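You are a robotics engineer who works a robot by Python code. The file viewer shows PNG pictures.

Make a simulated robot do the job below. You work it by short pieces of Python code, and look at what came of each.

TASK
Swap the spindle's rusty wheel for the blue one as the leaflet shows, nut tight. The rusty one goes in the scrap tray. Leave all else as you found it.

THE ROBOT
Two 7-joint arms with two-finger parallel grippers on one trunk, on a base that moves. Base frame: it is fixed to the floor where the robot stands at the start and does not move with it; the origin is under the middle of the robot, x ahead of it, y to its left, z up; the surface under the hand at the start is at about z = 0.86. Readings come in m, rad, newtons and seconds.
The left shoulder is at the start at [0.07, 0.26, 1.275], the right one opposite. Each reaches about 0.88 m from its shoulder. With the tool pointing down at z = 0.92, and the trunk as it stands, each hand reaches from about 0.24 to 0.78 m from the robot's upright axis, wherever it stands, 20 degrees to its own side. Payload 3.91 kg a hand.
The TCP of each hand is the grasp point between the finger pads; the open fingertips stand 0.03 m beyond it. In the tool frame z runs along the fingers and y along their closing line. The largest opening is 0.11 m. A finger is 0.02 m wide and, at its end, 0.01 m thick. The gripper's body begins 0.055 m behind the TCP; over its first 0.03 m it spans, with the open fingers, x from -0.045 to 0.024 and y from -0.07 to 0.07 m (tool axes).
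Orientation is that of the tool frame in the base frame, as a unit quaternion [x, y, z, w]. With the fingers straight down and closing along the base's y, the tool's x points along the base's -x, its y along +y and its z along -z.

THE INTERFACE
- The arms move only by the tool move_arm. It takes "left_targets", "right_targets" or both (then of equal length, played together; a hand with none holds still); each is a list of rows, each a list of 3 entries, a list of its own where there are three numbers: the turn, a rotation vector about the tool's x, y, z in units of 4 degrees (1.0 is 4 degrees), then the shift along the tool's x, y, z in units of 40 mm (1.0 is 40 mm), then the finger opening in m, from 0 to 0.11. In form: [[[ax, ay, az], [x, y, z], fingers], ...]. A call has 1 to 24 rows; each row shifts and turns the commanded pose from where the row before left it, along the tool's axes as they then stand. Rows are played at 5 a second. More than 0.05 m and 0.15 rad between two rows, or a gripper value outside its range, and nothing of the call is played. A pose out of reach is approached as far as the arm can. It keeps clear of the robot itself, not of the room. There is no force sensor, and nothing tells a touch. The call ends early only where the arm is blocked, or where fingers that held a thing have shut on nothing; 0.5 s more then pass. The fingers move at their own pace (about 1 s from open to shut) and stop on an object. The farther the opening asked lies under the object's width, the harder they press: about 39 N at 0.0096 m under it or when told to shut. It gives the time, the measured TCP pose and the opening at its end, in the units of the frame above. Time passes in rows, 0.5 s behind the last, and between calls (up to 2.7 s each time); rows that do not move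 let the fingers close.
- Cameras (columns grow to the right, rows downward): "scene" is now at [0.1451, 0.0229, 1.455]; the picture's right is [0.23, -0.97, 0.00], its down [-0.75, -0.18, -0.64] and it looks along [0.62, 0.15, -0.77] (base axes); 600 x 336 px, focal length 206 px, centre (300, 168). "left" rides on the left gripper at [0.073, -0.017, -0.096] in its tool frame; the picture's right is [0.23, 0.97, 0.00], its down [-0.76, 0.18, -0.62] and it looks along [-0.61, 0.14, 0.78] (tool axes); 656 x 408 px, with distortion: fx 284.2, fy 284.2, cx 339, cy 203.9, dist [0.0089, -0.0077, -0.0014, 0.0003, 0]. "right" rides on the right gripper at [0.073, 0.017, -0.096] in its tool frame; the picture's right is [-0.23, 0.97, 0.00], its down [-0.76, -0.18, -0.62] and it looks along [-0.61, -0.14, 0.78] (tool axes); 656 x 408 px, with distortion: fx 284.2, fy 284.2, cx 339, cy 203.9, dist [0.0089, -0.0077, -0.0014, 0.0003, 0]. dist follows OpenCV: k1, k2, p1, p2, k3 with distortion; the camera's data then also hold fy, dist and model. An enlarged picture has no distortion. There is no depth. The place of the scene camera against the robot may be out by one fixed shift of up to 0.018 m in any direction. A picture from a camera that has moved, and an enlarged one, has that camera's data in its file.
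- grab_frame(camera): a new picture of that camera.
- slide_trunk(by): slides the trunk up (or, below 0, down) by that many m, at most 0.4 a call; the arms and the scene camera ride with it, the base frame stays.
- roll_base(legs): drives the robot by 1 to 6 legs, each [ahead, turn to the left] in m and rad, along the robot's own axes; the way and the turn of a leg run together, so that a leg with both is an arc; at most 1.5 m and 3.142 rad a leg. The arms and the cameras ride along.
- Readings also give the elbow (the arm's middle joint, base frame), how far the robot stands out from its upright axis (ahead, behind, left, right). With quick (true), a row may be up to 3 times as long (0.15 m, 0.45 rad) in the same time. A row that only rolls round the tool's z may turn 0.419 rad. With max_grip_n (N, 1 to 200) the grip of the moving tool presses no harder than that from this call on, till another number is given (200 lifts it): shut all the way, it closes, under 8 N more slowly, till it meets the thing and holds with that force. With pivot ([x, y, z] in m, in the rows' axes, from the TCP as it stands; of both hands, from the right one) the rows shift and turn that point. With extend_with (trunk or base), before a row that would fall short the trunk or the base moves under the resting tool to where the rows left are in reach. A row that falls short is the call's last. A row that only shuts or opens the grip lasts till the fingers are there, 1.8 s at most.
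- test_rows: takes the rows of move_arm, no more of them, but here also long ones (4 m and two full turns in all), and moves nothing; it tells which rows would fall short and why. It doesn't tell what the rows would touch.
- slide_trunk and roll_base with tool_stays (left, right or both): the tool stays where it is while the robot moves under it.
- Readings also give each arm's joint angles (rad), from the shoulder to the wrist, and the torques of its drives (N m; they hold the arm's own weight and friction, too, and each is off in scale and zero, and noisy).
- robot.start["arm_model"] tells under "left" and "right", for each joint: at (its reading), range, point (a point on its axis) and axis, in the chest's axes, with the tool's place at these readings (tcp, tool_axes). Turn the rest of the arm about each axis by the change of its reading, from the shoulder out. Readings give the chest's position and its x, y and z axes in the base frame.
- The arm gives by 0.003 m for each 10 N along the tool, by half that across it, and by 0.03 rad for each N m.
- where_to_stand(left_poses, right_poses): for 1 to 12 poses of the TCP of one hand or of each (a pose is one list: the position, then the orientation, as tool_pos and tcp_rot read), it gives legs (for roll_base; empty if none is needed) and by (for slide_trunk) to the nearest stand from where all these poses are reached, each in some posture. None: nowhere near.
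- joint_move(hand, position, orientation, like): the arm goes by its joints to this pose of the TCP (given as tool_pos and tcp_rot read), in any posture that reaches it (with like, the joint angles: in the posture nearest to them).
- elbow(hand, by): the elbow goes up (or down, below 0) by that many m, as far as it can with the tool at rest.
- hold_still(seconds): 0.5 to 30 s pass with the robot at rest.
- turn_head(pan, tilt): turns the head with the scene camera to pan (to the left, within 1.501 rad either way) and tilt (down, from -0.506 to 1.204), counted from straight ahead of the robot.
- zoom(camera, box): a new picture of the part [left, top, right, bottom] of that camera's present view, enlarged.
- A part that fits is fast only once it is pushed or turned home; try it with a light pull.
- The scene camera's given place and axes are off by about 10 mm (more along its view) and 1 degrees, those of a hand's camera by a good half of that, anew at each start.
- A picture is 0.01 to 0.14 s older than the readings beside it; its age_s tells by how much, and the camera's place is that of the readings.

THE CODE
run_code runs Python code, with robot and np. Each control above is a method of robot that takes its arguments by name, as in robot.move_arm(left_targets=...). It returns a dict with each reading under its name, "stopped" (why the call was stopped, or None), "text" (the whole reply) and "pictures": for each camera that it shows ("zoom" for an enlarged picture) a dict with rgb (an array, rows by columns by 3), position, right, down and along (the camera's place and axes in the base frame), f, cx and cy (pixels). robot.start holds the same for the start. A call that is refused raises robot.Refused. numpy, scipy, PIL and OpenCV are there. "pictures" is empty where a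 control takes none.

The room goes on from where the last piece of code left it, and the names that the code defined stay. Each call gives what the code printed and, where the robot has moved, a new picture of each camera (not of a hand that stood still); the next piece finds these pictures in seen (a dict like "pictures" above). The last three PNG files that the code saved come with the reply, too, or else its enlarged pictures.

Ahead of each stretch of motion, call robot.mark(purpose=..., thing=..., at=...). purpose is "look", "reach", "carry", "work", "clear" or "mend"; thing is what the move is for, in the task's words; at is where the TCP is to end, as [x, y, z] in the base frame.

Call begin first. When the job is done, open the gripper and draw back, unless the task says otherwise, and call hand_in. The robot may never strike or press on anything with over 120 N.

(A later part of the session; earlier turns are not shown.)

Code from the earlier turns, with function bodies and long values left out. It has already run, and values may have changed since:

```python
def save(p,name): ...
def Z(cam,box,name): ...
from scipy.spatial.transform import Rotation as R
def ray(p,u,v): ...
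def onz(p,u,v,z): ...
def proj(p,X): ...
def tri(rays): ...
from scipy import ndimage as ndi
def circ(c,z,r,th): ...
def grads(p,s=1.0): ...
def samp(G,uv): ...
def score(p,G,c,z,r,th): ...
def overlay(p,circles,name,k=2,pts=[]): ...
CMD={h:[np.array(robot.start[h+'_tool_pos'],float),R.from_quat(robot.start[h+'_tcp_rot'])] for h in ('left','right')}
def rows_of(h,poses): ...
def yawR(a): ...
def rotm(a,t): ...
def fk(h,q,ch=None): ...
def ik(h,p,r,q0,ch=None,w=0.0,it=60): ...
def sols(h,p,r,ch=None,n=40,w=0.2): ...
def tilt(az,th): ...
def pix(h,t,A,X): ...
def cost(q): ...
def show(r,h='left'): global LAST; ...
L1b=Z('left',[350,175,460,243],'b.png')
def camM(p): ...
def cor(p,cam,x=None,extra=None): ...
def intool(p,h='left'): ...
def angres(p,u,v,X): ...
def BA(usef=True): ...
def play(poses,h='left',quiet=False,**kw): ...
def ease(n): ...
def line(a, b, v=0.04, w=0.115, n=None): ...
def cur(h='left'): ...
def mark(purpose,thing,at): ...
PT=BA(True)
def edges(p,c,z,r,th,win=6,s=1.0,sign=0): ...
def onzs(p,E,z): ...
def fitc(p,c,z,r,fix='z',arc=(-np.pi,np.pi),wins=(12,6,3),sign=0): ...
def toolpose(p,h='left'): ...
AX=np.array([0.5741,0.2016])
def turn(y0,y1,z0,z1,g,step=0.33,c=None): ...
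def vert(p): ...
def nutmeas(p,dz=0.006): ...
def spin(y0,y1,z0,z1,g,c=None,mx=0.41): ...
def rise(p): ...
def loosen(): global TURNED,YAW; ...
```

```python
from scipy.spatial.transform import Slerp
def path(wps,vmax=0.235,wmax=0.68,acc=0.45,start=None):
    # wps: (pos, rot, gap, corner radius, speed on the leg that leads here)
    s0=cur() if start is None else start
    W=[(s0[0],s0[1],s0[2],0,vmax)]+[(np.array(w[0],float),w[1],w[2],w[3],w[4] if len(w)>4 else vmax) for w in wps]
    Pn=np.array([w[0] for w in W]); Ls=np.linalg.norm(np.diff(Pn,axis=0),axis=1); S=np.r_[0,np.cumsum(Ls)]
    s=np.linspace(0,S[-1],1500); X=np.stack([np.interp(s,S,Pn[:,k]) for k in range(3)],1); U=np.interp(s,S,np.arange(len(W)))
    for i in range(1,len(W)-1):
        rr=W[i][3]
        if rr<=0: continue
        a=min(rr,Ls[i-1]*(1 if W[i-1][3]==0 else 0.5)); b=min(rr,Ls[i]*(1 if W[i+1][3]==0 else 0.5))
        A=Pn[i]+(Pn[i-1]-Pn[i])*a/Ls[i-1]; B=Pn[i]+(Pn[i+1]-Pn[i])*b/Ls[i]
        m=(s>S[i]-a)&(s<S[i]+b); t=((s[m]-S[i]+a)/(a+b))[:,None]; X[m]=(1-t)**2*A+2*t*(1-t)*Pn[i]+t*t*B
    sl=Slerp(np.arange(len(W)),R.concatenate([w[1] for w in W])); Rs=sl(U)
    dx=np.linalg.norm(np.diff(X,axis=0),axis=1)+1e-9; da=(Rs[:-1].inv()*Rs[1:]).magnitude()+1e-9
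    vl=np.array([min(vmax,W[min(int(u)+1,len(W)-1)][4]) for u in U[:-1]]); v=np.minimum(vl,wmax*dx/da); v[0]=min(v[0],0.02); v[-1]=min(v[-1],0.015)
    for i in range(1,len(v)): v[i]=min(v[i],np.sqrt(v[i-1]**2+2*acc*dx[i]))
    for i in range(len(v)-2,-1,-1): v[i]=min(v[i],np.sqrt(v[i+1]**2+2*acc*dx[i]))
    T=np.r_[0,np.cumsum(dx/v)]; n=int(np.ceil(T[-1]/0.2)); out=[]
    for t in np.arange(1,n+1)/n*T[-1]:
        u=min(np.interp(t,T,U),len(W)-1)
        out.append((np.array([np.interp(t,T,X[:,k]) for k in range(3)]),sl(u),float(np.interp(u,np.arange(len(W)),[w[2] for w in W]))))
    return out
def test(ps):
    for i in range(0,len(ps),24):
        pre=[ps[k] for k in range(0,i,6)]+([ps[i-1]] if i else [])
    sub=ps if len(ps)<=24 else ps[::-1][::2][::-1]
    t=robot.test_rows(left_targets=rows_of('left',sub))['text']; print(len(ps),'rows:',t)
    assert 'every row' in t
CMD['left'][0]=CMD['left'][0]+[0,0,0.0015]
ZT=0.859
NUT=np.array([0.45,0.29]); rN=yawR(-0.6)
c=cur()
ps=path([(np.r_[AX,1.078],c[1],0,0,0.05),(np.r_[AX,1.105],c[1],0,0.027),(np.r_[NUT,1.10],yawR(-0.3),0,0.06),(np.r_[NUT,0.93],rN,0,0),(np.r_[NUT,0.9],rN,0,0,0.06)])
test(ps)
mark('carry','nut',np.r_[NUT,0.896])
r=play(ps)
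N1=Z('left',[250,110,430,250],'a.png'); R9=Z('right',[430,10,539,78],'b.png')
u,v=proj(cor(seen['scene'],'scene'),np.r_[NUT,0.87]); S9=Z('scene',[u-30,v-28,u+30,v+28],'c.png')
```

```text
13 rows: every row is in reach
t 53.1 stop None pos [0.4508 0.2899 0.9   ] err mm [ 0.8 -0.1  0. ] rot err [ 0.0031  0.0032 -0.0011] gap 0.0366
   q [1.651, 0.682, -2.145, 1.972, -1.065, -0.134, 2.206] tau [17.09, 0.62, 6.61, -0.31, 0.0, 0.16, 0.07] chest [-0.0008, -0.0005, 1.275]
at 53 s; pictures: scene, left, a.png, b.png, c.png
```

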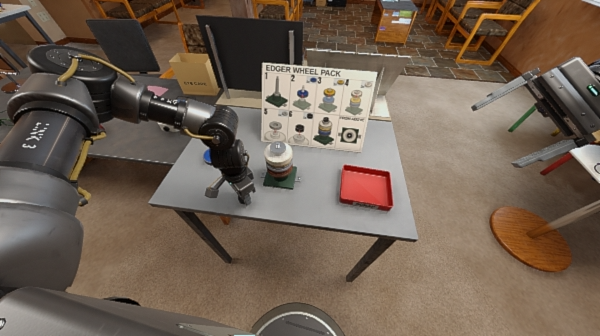

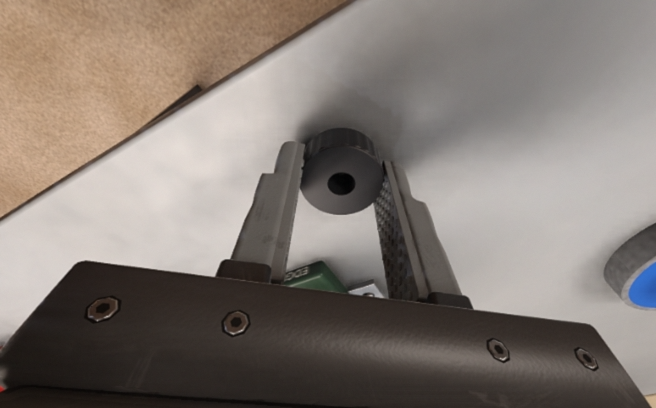

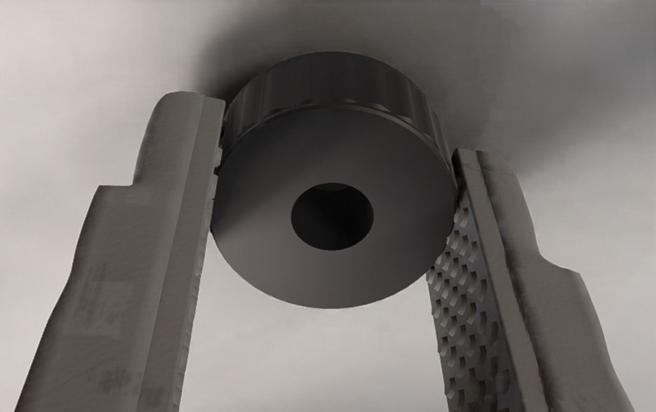

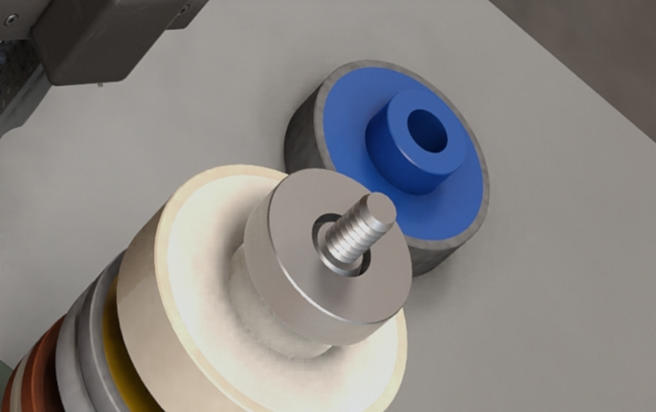

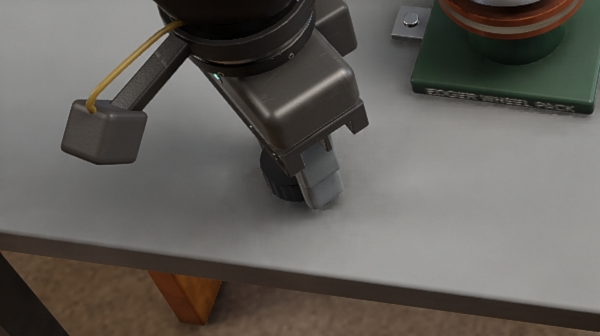

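```python
mark('carry','nut',np.r_[NUT,0.8955])
r=play([(np.r_[NUT,0.897],rN,0),(np.r_[NUT,0.8955],rN,0),(np.r_[NUT,0.8955],rN,0.06)])
N2=Z('left',[250,110,430,250],'a.png')
print(fitc(vert(N1),[0,0],-0.018,0.019,fix='r',arc=(1.7,4.6)),fitc(vert(N2),[0,0],-0.018,0.019,fix='r',arc=(1.7,4.6)))
print('nut on table',fitc(cor(N2,'left'),NUT,0.878,0.019,fix='r',arc=(1.7,4.6)))
rW=yawR(-1.6)
ps=path([(np.r_[NUT,0.93],rN,0.06,0,0.12),(np.r_[NUT,1.10],yawR(-0.9),0.07,0.05),(np.r_[AX,1.10],yawR(-1.55),0.075,0.03),(np.r_[AX,1.066],rW,0.075,0),(np.r_[AX,1.042],rW,0.075,0,0.07)])
test(ps); mark('reach','washer',np.r_[AX,1.04])
r=play(ps)
W1=Z('left',[240,90,440,240],'b.png'); R10=Z('right',[430,10,539,78],'c.png')
for z in (1.017,1.018): print('washer',fitc(cor(W1,'left'),AX,z,0.025,arc=(1.6,4.7)),fitc(cor(W1,'left'),AX,z,0.0105,wins=(6,3)))
print('tool',fitc(vert(W1),[0,0],-0.0245,0.025,fix='r',arc=(1.6,4.7)))
```

```text
t 54.0 stop None pos [0.4508 0.2894 0.8949] err mm [ 0.8 -0.6 -0.6] rot err [ 0.0031  0.0032 -0.0011] gap 0.0606
   q [1.642, 0.682, -2.147, 1.965, -1.059, -0.14, 2.199] tau [18.34, 0.88, 6.9, -0.5, -0.19, 0.29, 0.14] chest [-0.0008, -0.0006, 1.275]
(array([-0.0002,  0.0002]), -0.01789, 0.019, 153) (array([-0.0006,  0.0002]), -0.01995, 0.019, 160)
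nut on table (array([0.4503, 0.2905]), 0.87619, 0.019, 160)
15 rows: every row is in reach
t 57.4 stop None pos [0.5761 0.2008 1.0414] err mm [ 2.  -0.8 -0.6] rot err [-0.0029 -0.0028  0.0009] gap 0.0734
   q [1.923, 0.356, -2.122, 1.573, -1.143, 0.328, 1.168] tau [21.55, 1.37, 7.06, -3.11, -0.01, 0.17, 0.12] chest [0.0005, 0.0003, 1.276]
washer (array([0.5733, 0.197 ]), 1.017, 0.02483, 159) (array([0.5737, 0.2014]), 1.017, 0.00998, 33)
washer (array([0.5732, 0.1977]), 1.018, 0.02462, 159) (array([0.574 , 0.2016]), 1.018, 0.01045, 24)
tool (array([ 0.0026, -0.0014]), -0.02632, 0.025, 159)
at 57 s; pictures: scene, left, a.png, b.png, c.png
```

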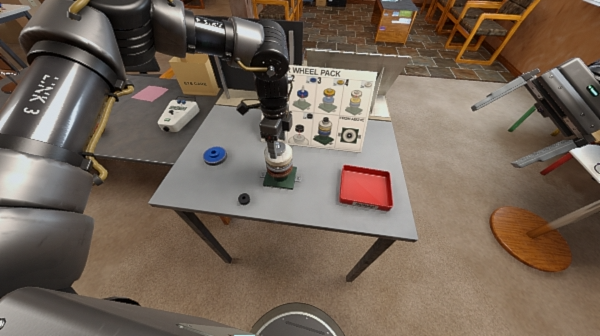

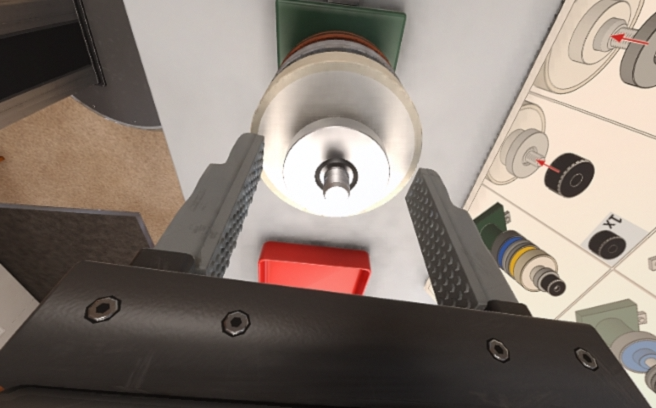

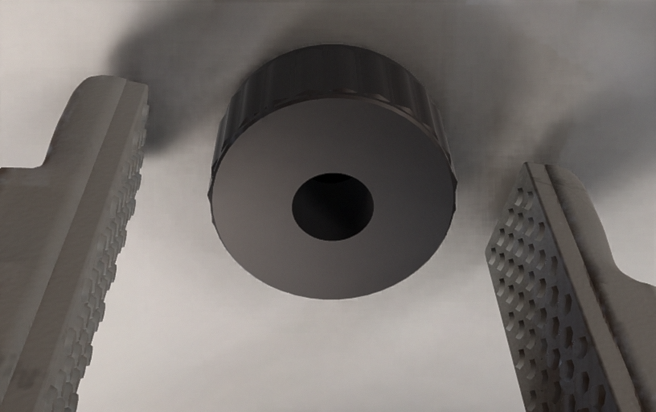

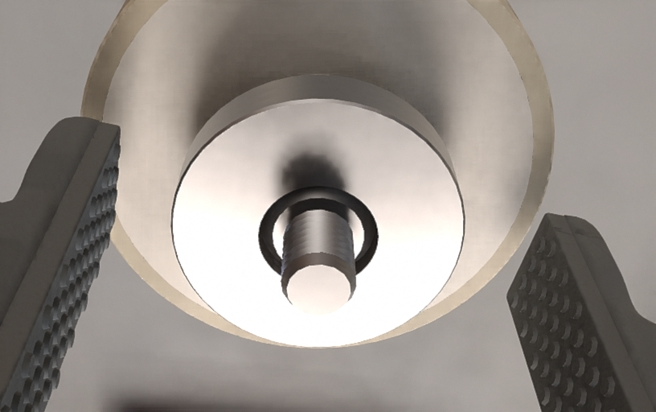

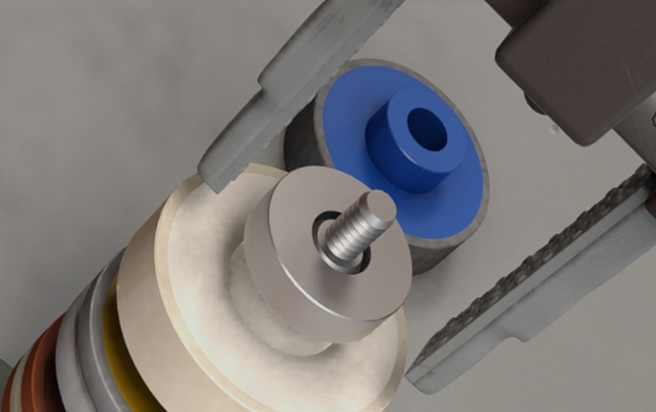

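```python
q=cor(W1,'left'); t,A=toolpose(W1); print('tcp by cam',t,W1['age_s'])
f1=fitc(q,[0.5733,0.198],1.017,0.0247); print(f1)
f2=fitc(q,[0.5733,0.198],1.017,0.0102,arc=(-2.2,2.2),wins=(6,3)); print(f2)
f3=fitc(q,[0.5733,0.198],0.995,0.045,arc=(1,5.3)); print(f3)
f4=fitc(q,[0.5733,0.198],0.995,0.045,fix='r',arc=(1,5.3)); print(f4)
overlay(q,[f1[:3],f2[:3],f3[:3],(f1[0],1.0325,0.005)],'a.png')
W1b=Z('left',[240,90,440,240],'b.png'); print(toolpose(W1b)[0]); print(fitc(cor(W1b,'left'),[0.5733,0.198],1.017,0.0247))
g=robot.grab_frame(camera='left'); print(g['text'])
```

```text
tcp by cam [0.5748 0.1992 1.0426] 0.043
(array([0.5732, 0.1972]), 1.017, 0.02496, 137)
(array([0.5732, 0.1972]), 1.017, 0.01036, 149)
(array([0.5731, 0.1978]), 0.995, 0.04543, 116)
(array([0.573 , 0.1984]), 0.99628, 0.045, 116)
[0.5748 0.1992 1.0426]
(array([0.5732, 0.1972]), 1.017, 0.02498, 138)
taken
at 57 s; pictures: a.png, b.png
```

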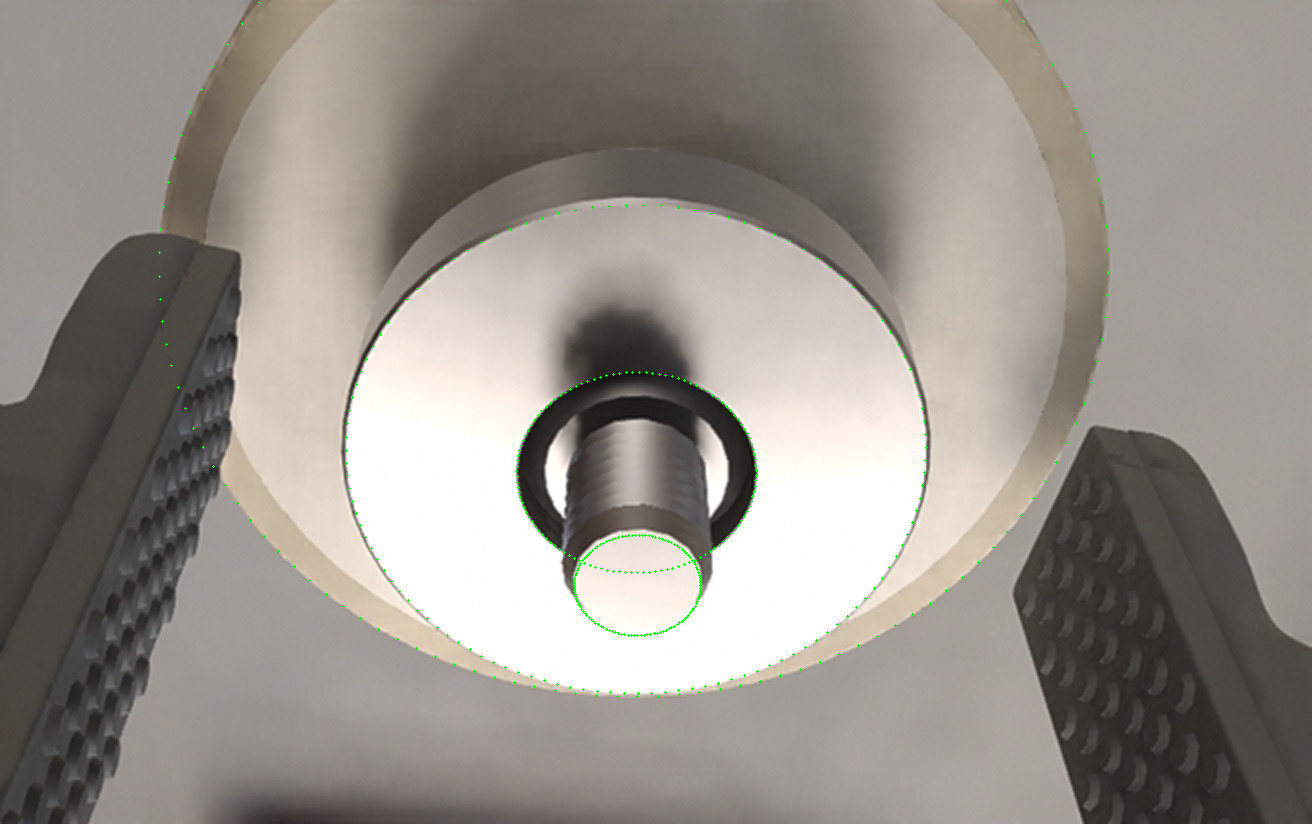

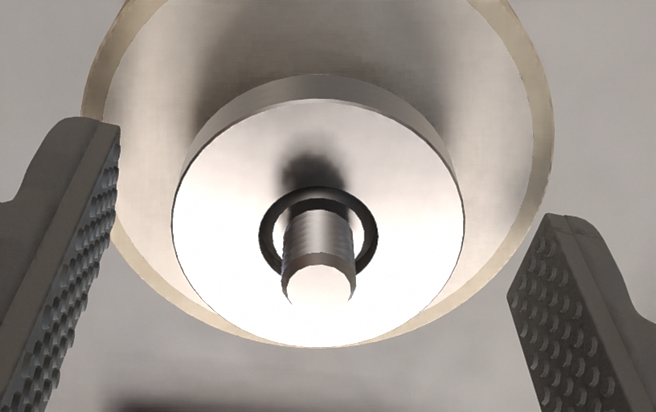

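```python
print(LAST['robot x, y, heading'],LAST['chest axes'])
w=fitc(vert(W1),[0.002,-0.001],-0.046,0.045,fix='r',arc=(1,5.3)); print(w)
d=R.from_euler('z',-1.6).apply(np.r_[w[0]-[-0.0005,0],0]); print(d)
pw=np.r_[AX+d[:2],1.0385]
mark('reach','washer',pw)
r=play([(pw,rW,0.064),(pw,rW,0.0)])
W2=Z('left',[240,90,440,240],'a.png'); R11=Z('right',[430,10,539,78],'b.png')
print(toolpose(W2)[0])
print('washer',fitc(vert(W2),[0,0],-0.022,0.025,fix='r',arc=(1.6,4.7)),'wheel',fitc(vert(W2),[0,0],-0.043,0.045,fix='r',arc=(0.8,5.5)))
```

```text
[-0.0005, -0.0018, 0.001] [[1.0, 0.0, -0.0005], [0.0, 1.0, 0.0001], [0.0005, -0.0001, 1.0]]
(array([ 0.0007, -0.002 ]), -0.04637, 0.045, 118)
[-0.002  -0.0011  0.    ]
t 58.6 stop None pos [0.5727 0.2002 1.0384] err mm [ 0.6 -0.3 -0.1] rot err [-0.0029 -0.0028  0.0009] gap 0.049
   q [1.916, 0.358, -2.119, 1.581, -1.141, 0.318, 1.175] tau [21.48, -0.1, 6.53, -2.89, 0.03, 0.21, 0.08] chest [-0.0001, 0.0008, 1.275]
[0.5728 0.2004 1.0365]
washer (array([0.0015, 0.0006]), -0.02238, 0.025, 157) wheel (array([0.    , 0.0003]), -0.04304, 0.045, 88)
at 59 s; pictures: scene, left, a.png, b.png
```

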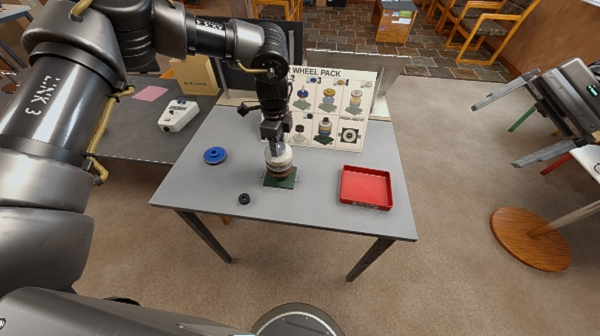

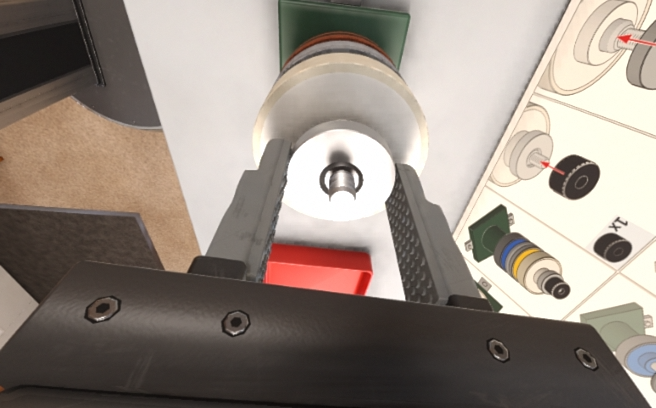

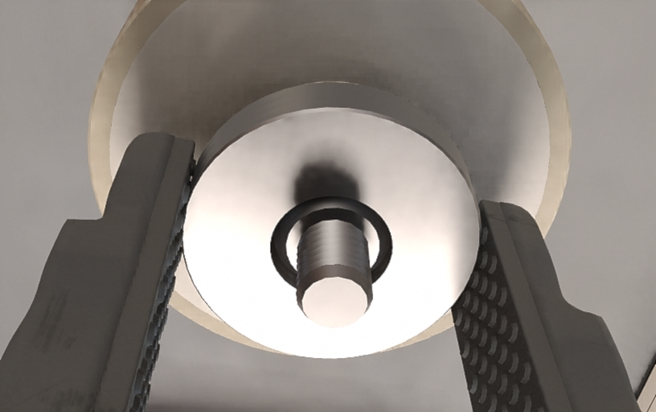

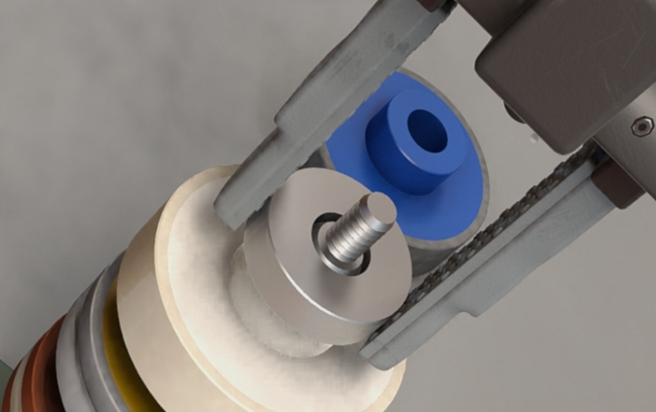

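```python
q=cor(L1b,'left'); b1=fitc(q,PT['blue'],0.8875,0.0105,wins=(6,3)); print('blue hole',b1, 'hub',fitc(q,b1[0],0.8875,0.02,arc=(-1.6,1.6),wins=(6,3)))
G=grads(q); a=np.arctan2(q['position'][1]-b1[0][1],q['position'][0]-b1[0][0]); zs=np.arange(0.85,0.885,0.0002)
sc=np.array([score(q,G,b1[0],z,0.045,a+np.linspace(-1.2,1.2,40)) for z in zs]); print([(round(float(z),4),round(float(s),2)) for z,s in zip(zs[(sc==ndi.maximum_filter1d(sc,9))&(sc>1.8)],sc[(sc==ndi.maximum_filter1d(sc,9))&(sc>1.8)])])
WAS=np.array([0.44,0.45]); rWs=yawR(-2.3); c=cur(); A0=c[0][:2]
ps=path([(np.r_[A0,1.06],rW,0,0,0.05),(np.r_[A0,1.105],rW,0,0.033),(np.r_[WAS,1.09],yawR(-2.05),0,0.13),(np.r_[WAS,0.915],rWs,0,0),(np.r_[WAS,0.8895],rWs,0,0,0.05)])
test(ps); mark('carry','washer',np.r_[WAS,0.8895])
r=play(ps+[(ps[-1][0],rWs,0.07)])
W3=Z('left',[240,90,440,240],'a.png'); print('washer',fitc(vert(W3),[0,0],-0.022,0.025,fix='r',arc=(1.6,4.7)))
rC=yawR(-np.pi); AC=np.array([0.5735,0.201])
ps=path([(np.r_[WAS,0.91],rWs,0.07,0,0.12),(np.r_[WAS,1.085],yawR(-2.55),0.07,0.13),(np.r_[AC,1.095],yawR(-3.1),0.07,0.025),(np.r_[AC,1.06],rC,0.07,0),(np.r_[AC,1.031],rC,0.07,0,0.07)])
test(ps); mark('reach','cream wheel',np.r_[AC,1.028])
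r=play(ps)
BOX=[200,60,480,240]
C1=Z('left',BOX,'b.png'); R12=Z('right',[430,10,539,78],'c.png')
print('wheel',fitc(vert(C1),[0,0],-0.036,0.045,fix='r',arc=(0.8,5.5)),'hub',fitc(vert(C1),[0,0],-0.024,0.02,arc=(1.5,4.7)))
```

```text
blue hole (array([0.6064, 0.4795]), 0.8875, 0.01017, 160) hub (array([0.6062, 0.4786]), 0.8875, 0.01947, 150)
[(0.8578, 3.86), (0.875, 3.87), (0.8812, 2.79)]
17 rows: every row is in reach
t 62.5 stop None pos [0.4411 0.4502 0.8895] err mm [1.1 0.2 0. ] rot err [-0.001  -0.0026 -0.0011] gap 0.0699
   q [1.639, 1.051, -2.154, 1.819, -1.052, -0.091, 0.005] tau [13.69, 0.06, 6.86, -0.48, -0.09, 0.3, 0.06] chest [-0.0001, -0.0001, 1.2773]
washer (array([0.0015, 0.0005]), -0.02384, 0.025, 154)
14 rows: every row is in reach
t 65.8 stop None pos [0.5734 0.1998 1.0316] err mm [-0.1 -1.2  0.6] rot err [-0.004  0.002 -0.   ] gap 0.0699
   q [1.901, 0.356, -2.119, 1.569, -1.14, 0.312, -0.377] tau [21.74, 0.83, 6.76, -3.25, -0.14, 0.24, 0.1] chest [0.0005, 0.0007, 1.2767]
wheel (array([ 0.0019, -0.0003]), -0.03603, 0.045, 109) hub (array([ 0.0021, -0.0001]), -0.024, 0.01997, 107)
at 66 s; pictures: scene, left, a.png, b.png, c.png
```

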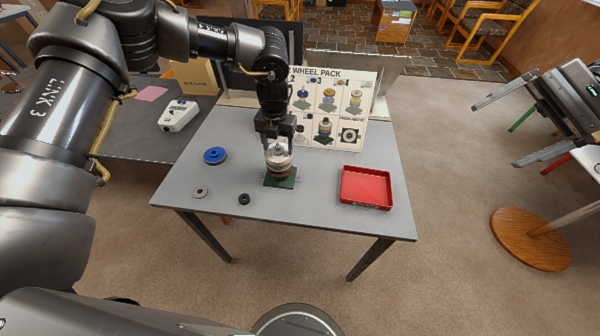

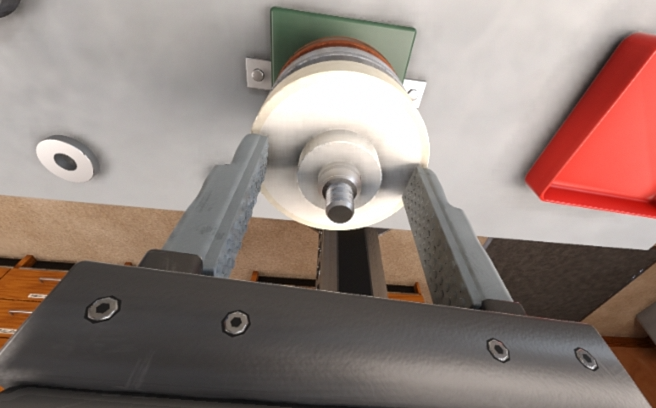

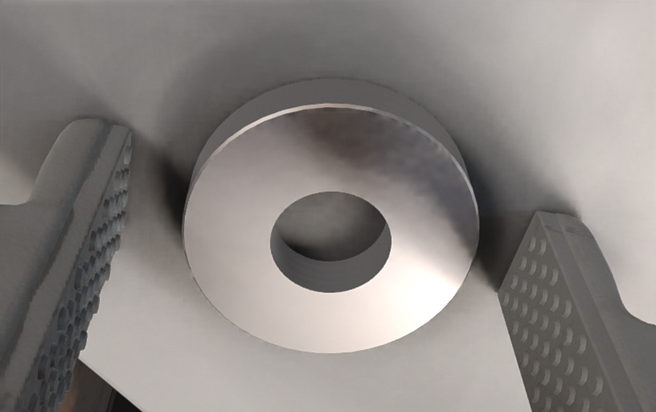

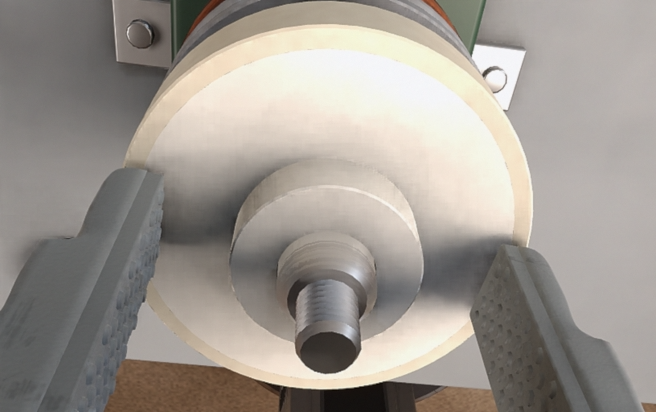

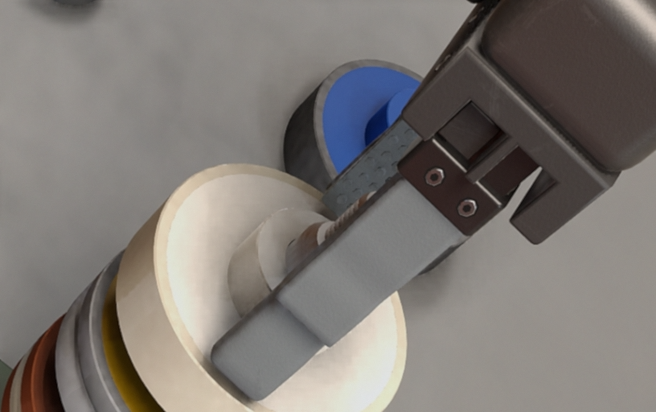

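```python
def wheel_in_tool(p,z0=-0.033,c0=(0,0),arc=(0.8,5.5),wins=(12,6,3)):
    w=fitc(vert(p),c0,z0,0.045,fix='r',arc=arc,wins=wins); print('wheel in tool',w); return np.r_[w[0],w[1]]
def v2b(d,yaw): return R.from_euler('z',yaw).apply(d)
w=wheel_in_tool(C1,-0.036); pc=CMD['left'][0]+v2b(w-[0,0.0003,-0.032],-np.pi); print(pc)
mark('reach','cream wheel',pc)
r=play([(pc,rC,0.056),(pc,rC,0.0)])
C2=Z('left',BOX,'a.png'); wC=wheel_in_tool(C2,-0.032)
assert 0.034<r['left_finger_gap']<0.043
CRE=np.array([0.515,0.37]); A0=pc[:2]; ZT=0.8565; zd=ZT+0.018-wC[2]
ps=path([(np.r_[A0,1.07],rC,0,0,0.05),(np.r_[A0,1.125],rC,0,0.03),(np.r_[CRE,1.12],rC,0,0.07),(np.r_[CRE,zd+0.022],rC,0,0),(np.r_[CRE,zd],rC,0,0,0.05)])
test(ps); mark('carry','cream wheel',ps[-1][0])
r=play(ps)
C3=Z('left',BOX,'b.png'); wheel_in_tool(C3,-0.032); R13=Z('right',[420,20,529,88],'c.png')
```

```text
wheel in tool (array([ 0.0019, -0.0003]), -0.03603, 0.045, 109)
[0.5716 0.2016 1.027 ]
t 67.0 stop None pos [0.5714 0.2014 1.0279] err mm [-0.2 -0.2  0.9] rot err [-0.002  0.002 -0.   ] gap 0.0393
   q [1.894, 0.36, -2.119, 1.576, -1.138, 0.302, -0.372] tau [20.52, 0.26, 6.37, -2.88, 0.03, 0.19, 0.17] chest [0.0001, 0.0003, 1.2767]
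wheel in tool (array([0.    , 0.0002]), -0.03254, 0.045, 101)
17 rows: every row is in reach
t 70.9 stop None pos [0.5148 0.3693 0.9076] err mm [-0.2 -0.7  0.6] rot err [-0.002  0.002 -0.   ] gap 0.0393
   q [1.691, 0.761, -2.18, 1.676, -1.04, 0.037, -0.674] tau [18.57, -1.36, 7.5, -1.48, -0.04, 0.28, 0.14] chest [-0.0002, 0.0001, 1.2741]
wheel in tool (array([-0.0001,  0.0002]), -0.03251, 0.045, 119)
at 71 s; pictures: scene, left, a.png, b.png, c.png
```

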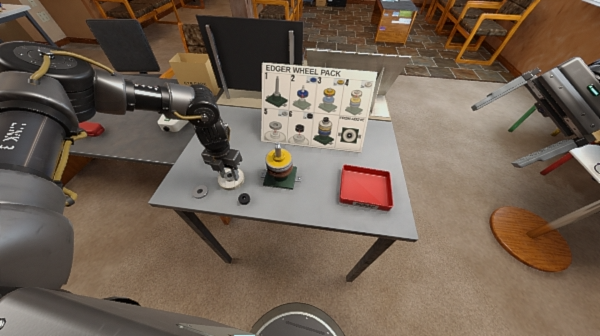

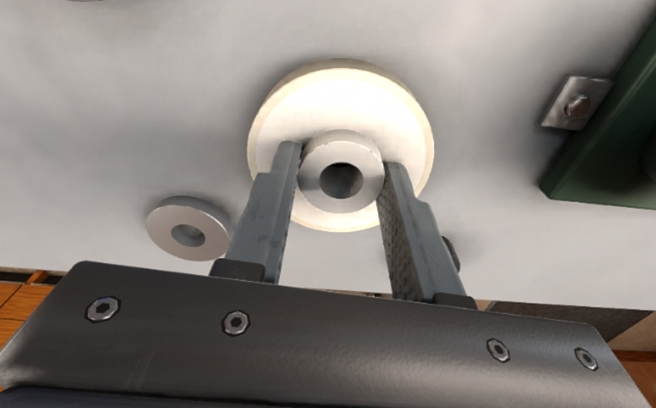

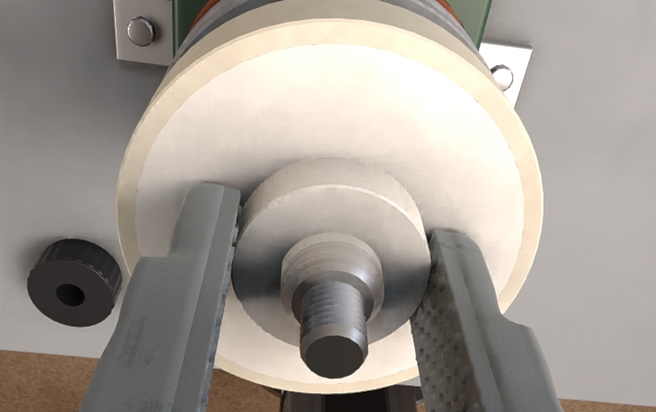

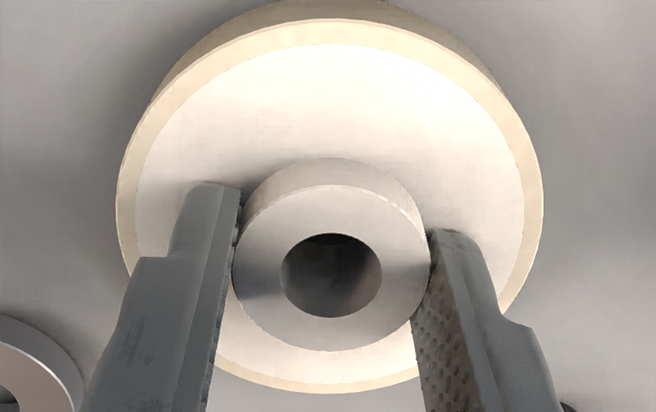

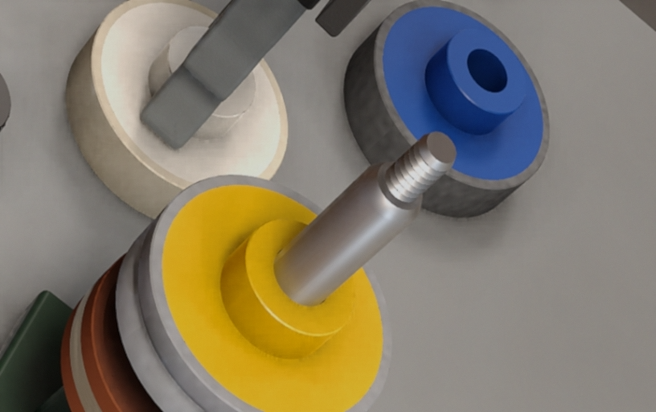

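```python
c=cur(); PCRE=c[0].copy()
r=play([(c[0],rC,0.064)]); C4=Z('left',BOX,'a.png'); wCt=wheel_in_tool(C4,-0.033)
AC=np.array([0.5718,0.2016])
ps=path([(np.r_[CRE,0.925],rC,0.064,0,0.12),(np.r_[CRE,1.09],rC,0.064,0.08),(np.r_[AC,1.095],rC,0.064,0.025),(np.r_[AC,1.03],rC,0.064,0),(np.r_[AC,1.0],rC,0.064,0,0.08)])
test(ps); mark('reach','yellow wheel',np.r_[AC,0.997])
r=play(ps)
Y1=Z('left',BOX,'b.png'); w=wheel_in_tool(Y1,-0.035)
overlay(vert(Y1),[(w,w[2],0.045),(w,w[2]+0.012,0.02),(w,w[2]+0.068,0.005)],'c.png')
```

```text
t 71.7 stop None pos [0.5151 0.3689 0.9076] err mm [ 0.1 -1.1  0.6] rot err [-0.002  0.002 -0.   ] gap 0.0641
   q [1.691, 0.761, -2.18, 1.676, -1.04, 0.037, -0.674] tau [19.56, 0.19, 6.72, -1.81, -0.18, 0.17, 0.07] chest [-0.0002, 0.0, 1.2741]
wheel in tool (array([ 0.0002, -0.0003]), -0.03258, 0.045, 122)
13 rows: every row is in reach
t 74.8 stop None pos [0.572  0.1999 1.0008] err mm [ 0.2 -1.7  0.8] rot err [-0.002  0.002 -0.   ] gap 0.0641
   q [1.826, 0.363, -2.093, 1.555, -1.145, 0.246, -0.387] tau [22.48, 0.91, 7.21, -2.93, -0.05, 0.13, 0.03] chest [0.0008, 0.001, 1.2749]
wheel in tool (array([-0.0002,  0.0001]), -0.03945, 0.045, 48)
at 75 s; pictures: scene, left, a.png, b.png, c.png
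```

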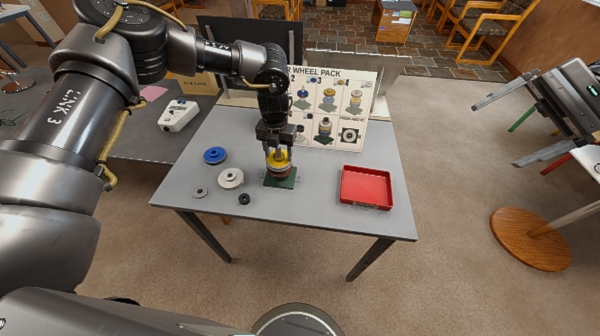

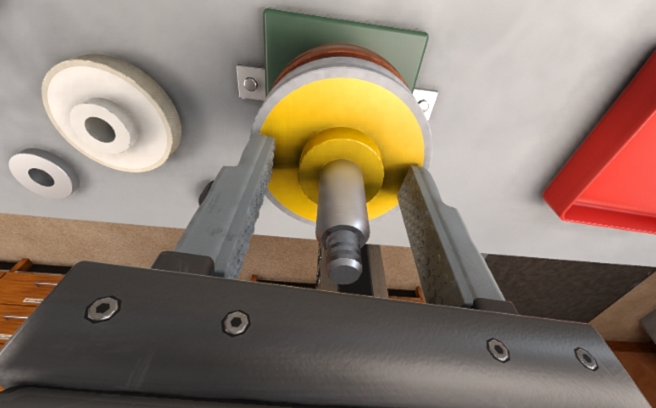

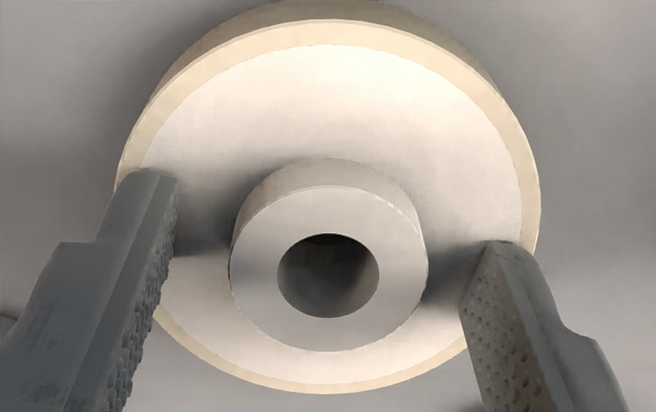

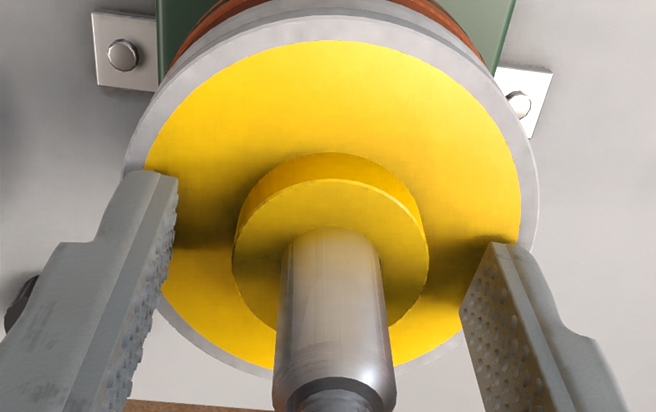

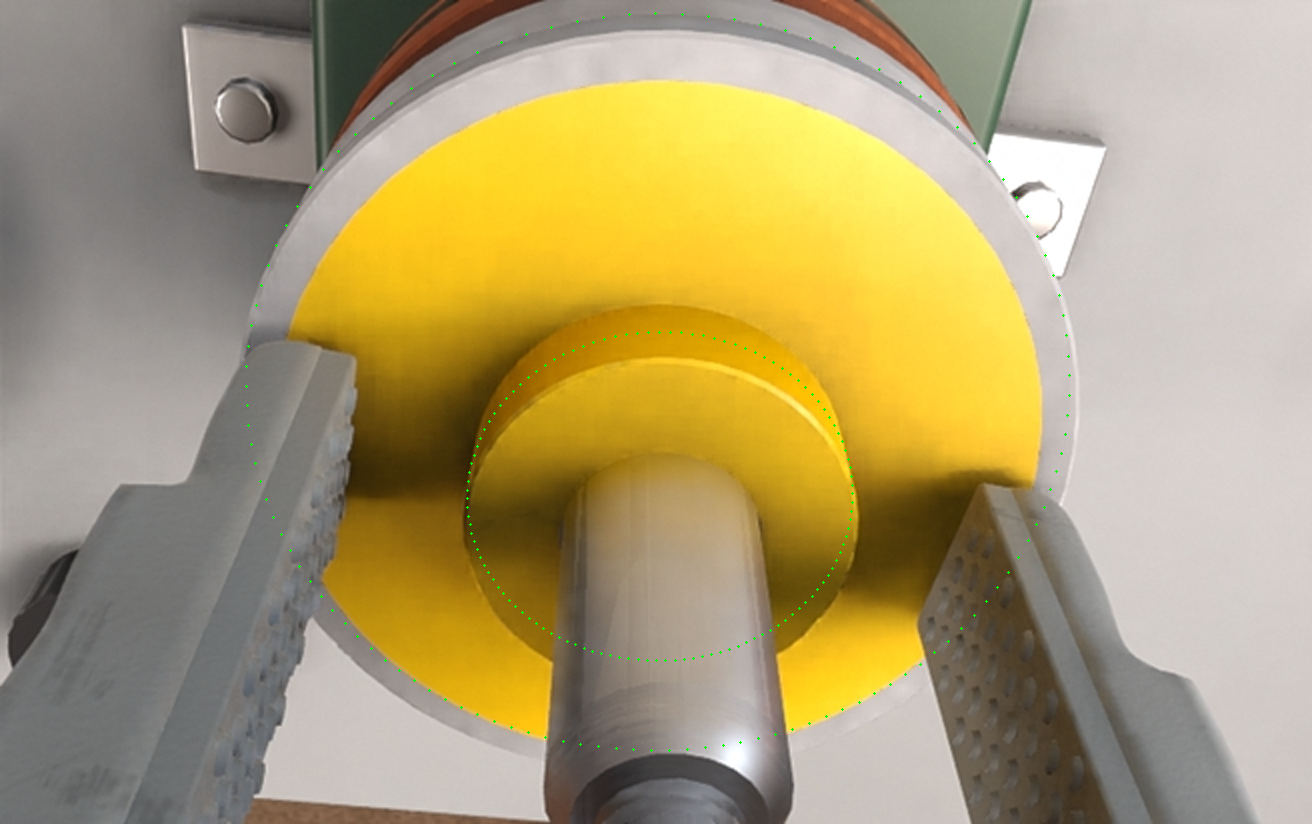

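```python
print(fitc(vert(C3),wC,wC[2],0.041,wins=(4,3)))
def face_in_tool(p,z0=-0.033,c0=(0,0),arc=(-np.pi,np.pi),wins=(10,5,3)):
    w=fitc(vert(p),c0,z0,0.041,fix='r',arc=arc,wins=wins); print('face in tool',w); return np.r_[w[0],w[1]]
face_in_tool(C3,wins=(4,3)); w=face_in_tool(Y1,-0.035)
overlay(vert(Y1),[(w,w[2],0.045),(w,w[2],0.041),(w,w[2]+0.012,0.02)],'c.png')
```

```text
(array([0.0003, 0.0003]), -0.03254, 0.04107, 126)
face in tool (array([0.0002, 0.0002]), -0.0323, 0.041, 128)
face in tool (array([0.0003, 0.0002]), -0.03496, 0.041, 117)
at 75 s; pictures: c.png
```

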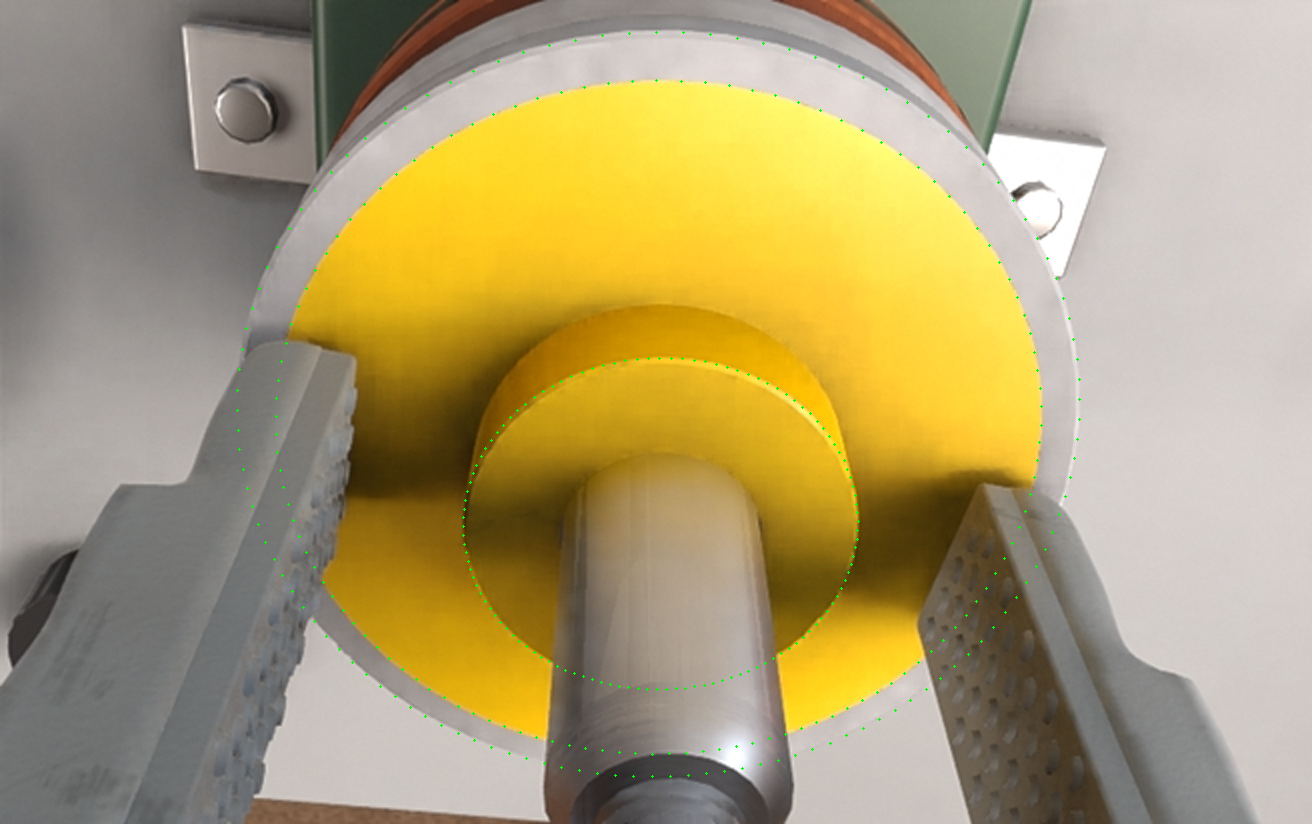

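```python
py=CMD['left'][0]+v2b(w-[0.0002,0.0002,-0.032],-np.pi); print(py)
mark('reach','yellow wheel',py)
r=play([(py,rC,0.054),(py,rC,0.0)])
Y2=Z('left',BOX,'a.png'); wY=face_in_tool(Y2,-0.032)
assert 0.034<r['left_finger_gap']<0.043
YEL=np.array([0.628,0.345]); A0=py[:2]; zd=ZT+0.018-wY[2]+0.0003
ps=path([(np.r_[A0,1.07],rC,0,0,0.06),(np.r_[A0,1.125],rC,0,0.03),(np.r_[YEL,1.12],rC,0,0.06),(np.r_[YEL,zd+0.022],rC,0,0),(np.r_[YEL,zd],rC,0,0,0.05)])
test(ps); mark('carry','yellow wheel',ps[-1][0])
r=play(ps); PYEL=ps[-1][0].copy()
Y3=Z('left',BOX,'b.png'); face_in_tool(Y3,-0.032); R14=Z('right',[405,35,524,115],'c.png')
```

```text
[0.5717 0.2016 0.997 ]
t 75.9 stop None pos [0.5726 0.2015 0.9974] err mm [ 0.9 -0.1  0.4] rot err [-0.004  0.002 -0.   ] gap 0.0391
   q [1.82, 0.363, -2.094, 1.553, -1.141, 0.243, -0.389] tau [21.48, 1.0, 6.87, -1.85, 0.12, 0.17, 0.04] chest [0.0007, 0.0006, 1.2749]
face in tool (array([0.0002, 0.0003]), -0.03249, 0.041, 109)
18 rows: every row is in reach
t 79.8 stop None pos [0.6292 0.3451 0.9082] err mm [1.2 0.1 0.9] rot err [-0.004  0.002 -0.   ] gap 0.0391
   q [1.627, 0.466, -2.199, 1.105, -1.04, 0.305, -0.866] tau [22.68, 0.63, 6.32, -3.46, 0.08, 0.26, 0.05] chest [0.001, 0.0008, 1.2755]
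face in tool (array([0.0002, 0.0003]), -0.03256, 0.041, 122)
at 80 s; pictures: scene, left, a.png, b.png, c.png
```

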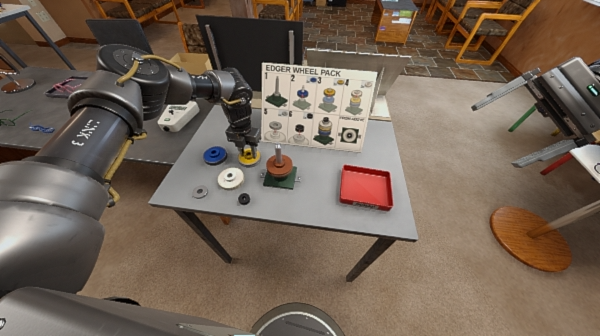

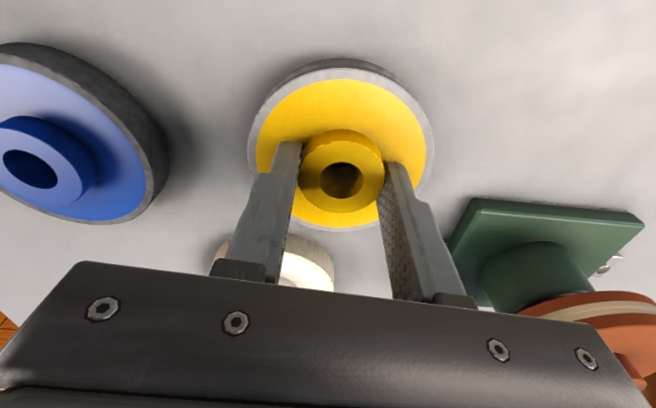

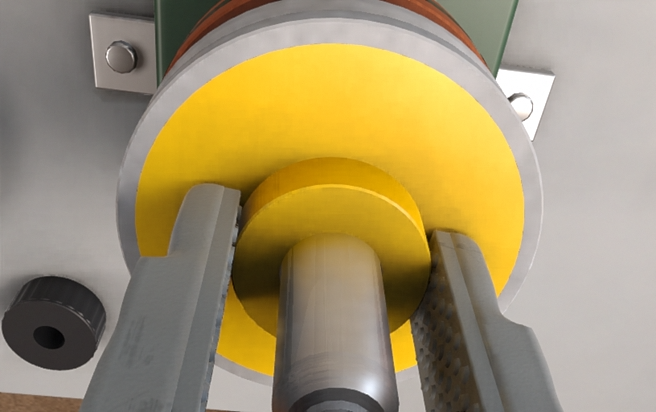

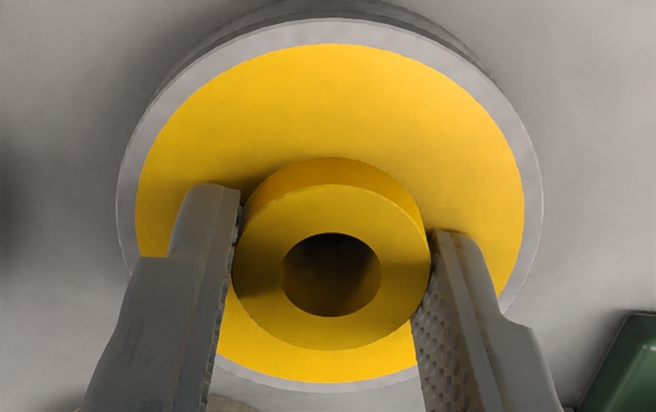

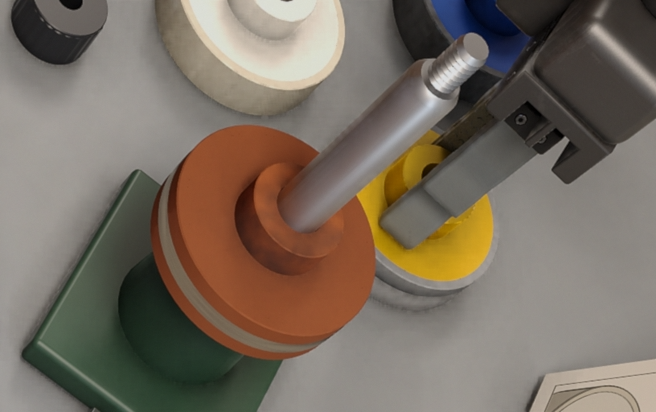

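```python
c=cur()
r=play([(c[0],rC,0.064)]); Y4=Z('left',BOX,'a.png'); wYt=face_in_tool(Y4,-0.033)
TH=0.57; rT=tilt(0,TH); CORN=np.array([-0.0096,0,0.03])
def tcpT(c,zface,az=0.0):
    r=tilt(az,TH); return np.r_[c[:2],zface+0.002]-0.002*np.array([np.cos(az),np.sin(az),0])-r.apply(CORN)
AT=np.array([0.5725,0.2014]); pr=tcpT(AT,0.935); print(pr)
ps=path([(np.r_[YEL,0.925],rC,0.064,0,0.12),(np.r_[YEL,1.09],tilt(0,0.25),0.066,0.08),(np.r_[pr[:2],1.10],tilt(0,0.53),0.068,0.025),(np.r_[pr[:2],1.06],rT,0.068,0),(np.r_[pr[:2],1.01],rT,0.068,0,0.15),(pr+[0,0,0.008],rT,0.068,0,0.06)])
test(ps); mark('reach','rusty wheel',pr)
r=play(ps)
def lev(p,r=None):
    r=CMD['left'][1] if r is None else r
    q=dict(cor(intool(p),'left')); D=r.as_matrix()
    for k in('position','right','down','along'): q[k]=D@q[k]
    return q
BOXT=[180,50,500,270]
U1=Z('left',BOXT,'b.png'); R15=Z('right',[405,15,544,115],'c.png')
OFF=np.r_[AT,0.935]-pr; print('OFF',OFF)
w=fitc(lev(U1),OFF,OFF[2]-0.008,0.045,fix='r'); print(w)
overlay(lev(U1),[w[:3],(w[0],w[1]+0.012,0.02)],'a.png')
```

```text
t 80.6 stop None pos [0.6264 0.3439 0.9079] err mm [-1.6 -1.1  0.6] rot err [-0.002  0.002 -0.   ] gap 0.0643
   q [1.625, 0.466, -2.199, 1.108, -1.04, 0.304, -0.864] tau [22.52, 1.39, 5.23, -2.51, -0.17, 0.07, 0.12] chest [0.0002, 0.0001, 1.2745]
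face in tool (array([-0.0006, -0.0004]), -0.03246, 0.041, 130)
[0.5624 0.2014 0.9674]
14 rows: every row is in reach
t 83.9 stop None pos [0.5632 0.2017 0.9748] err mm [ 0.8  0.3 -0.6] rot err [-0.0011 -0.0014  0.0038] gap 0.0673
   q [1.74, 0.476, -2.093, 2.0, -1.044, -0.609, -0.112] tau [19.01, 1.53, 6.51, -0.99, -0.08, -0.37, 0.08] chest [0.0006, 0.0002, 1.2744]
OFF [ 0.0101  0.     -0.0324]
(array([ 0.01, -0.  ]), -0.04063, 0.045, 114)
at 84 s; pictures: scene, left, b.png, c.png, a.png
```

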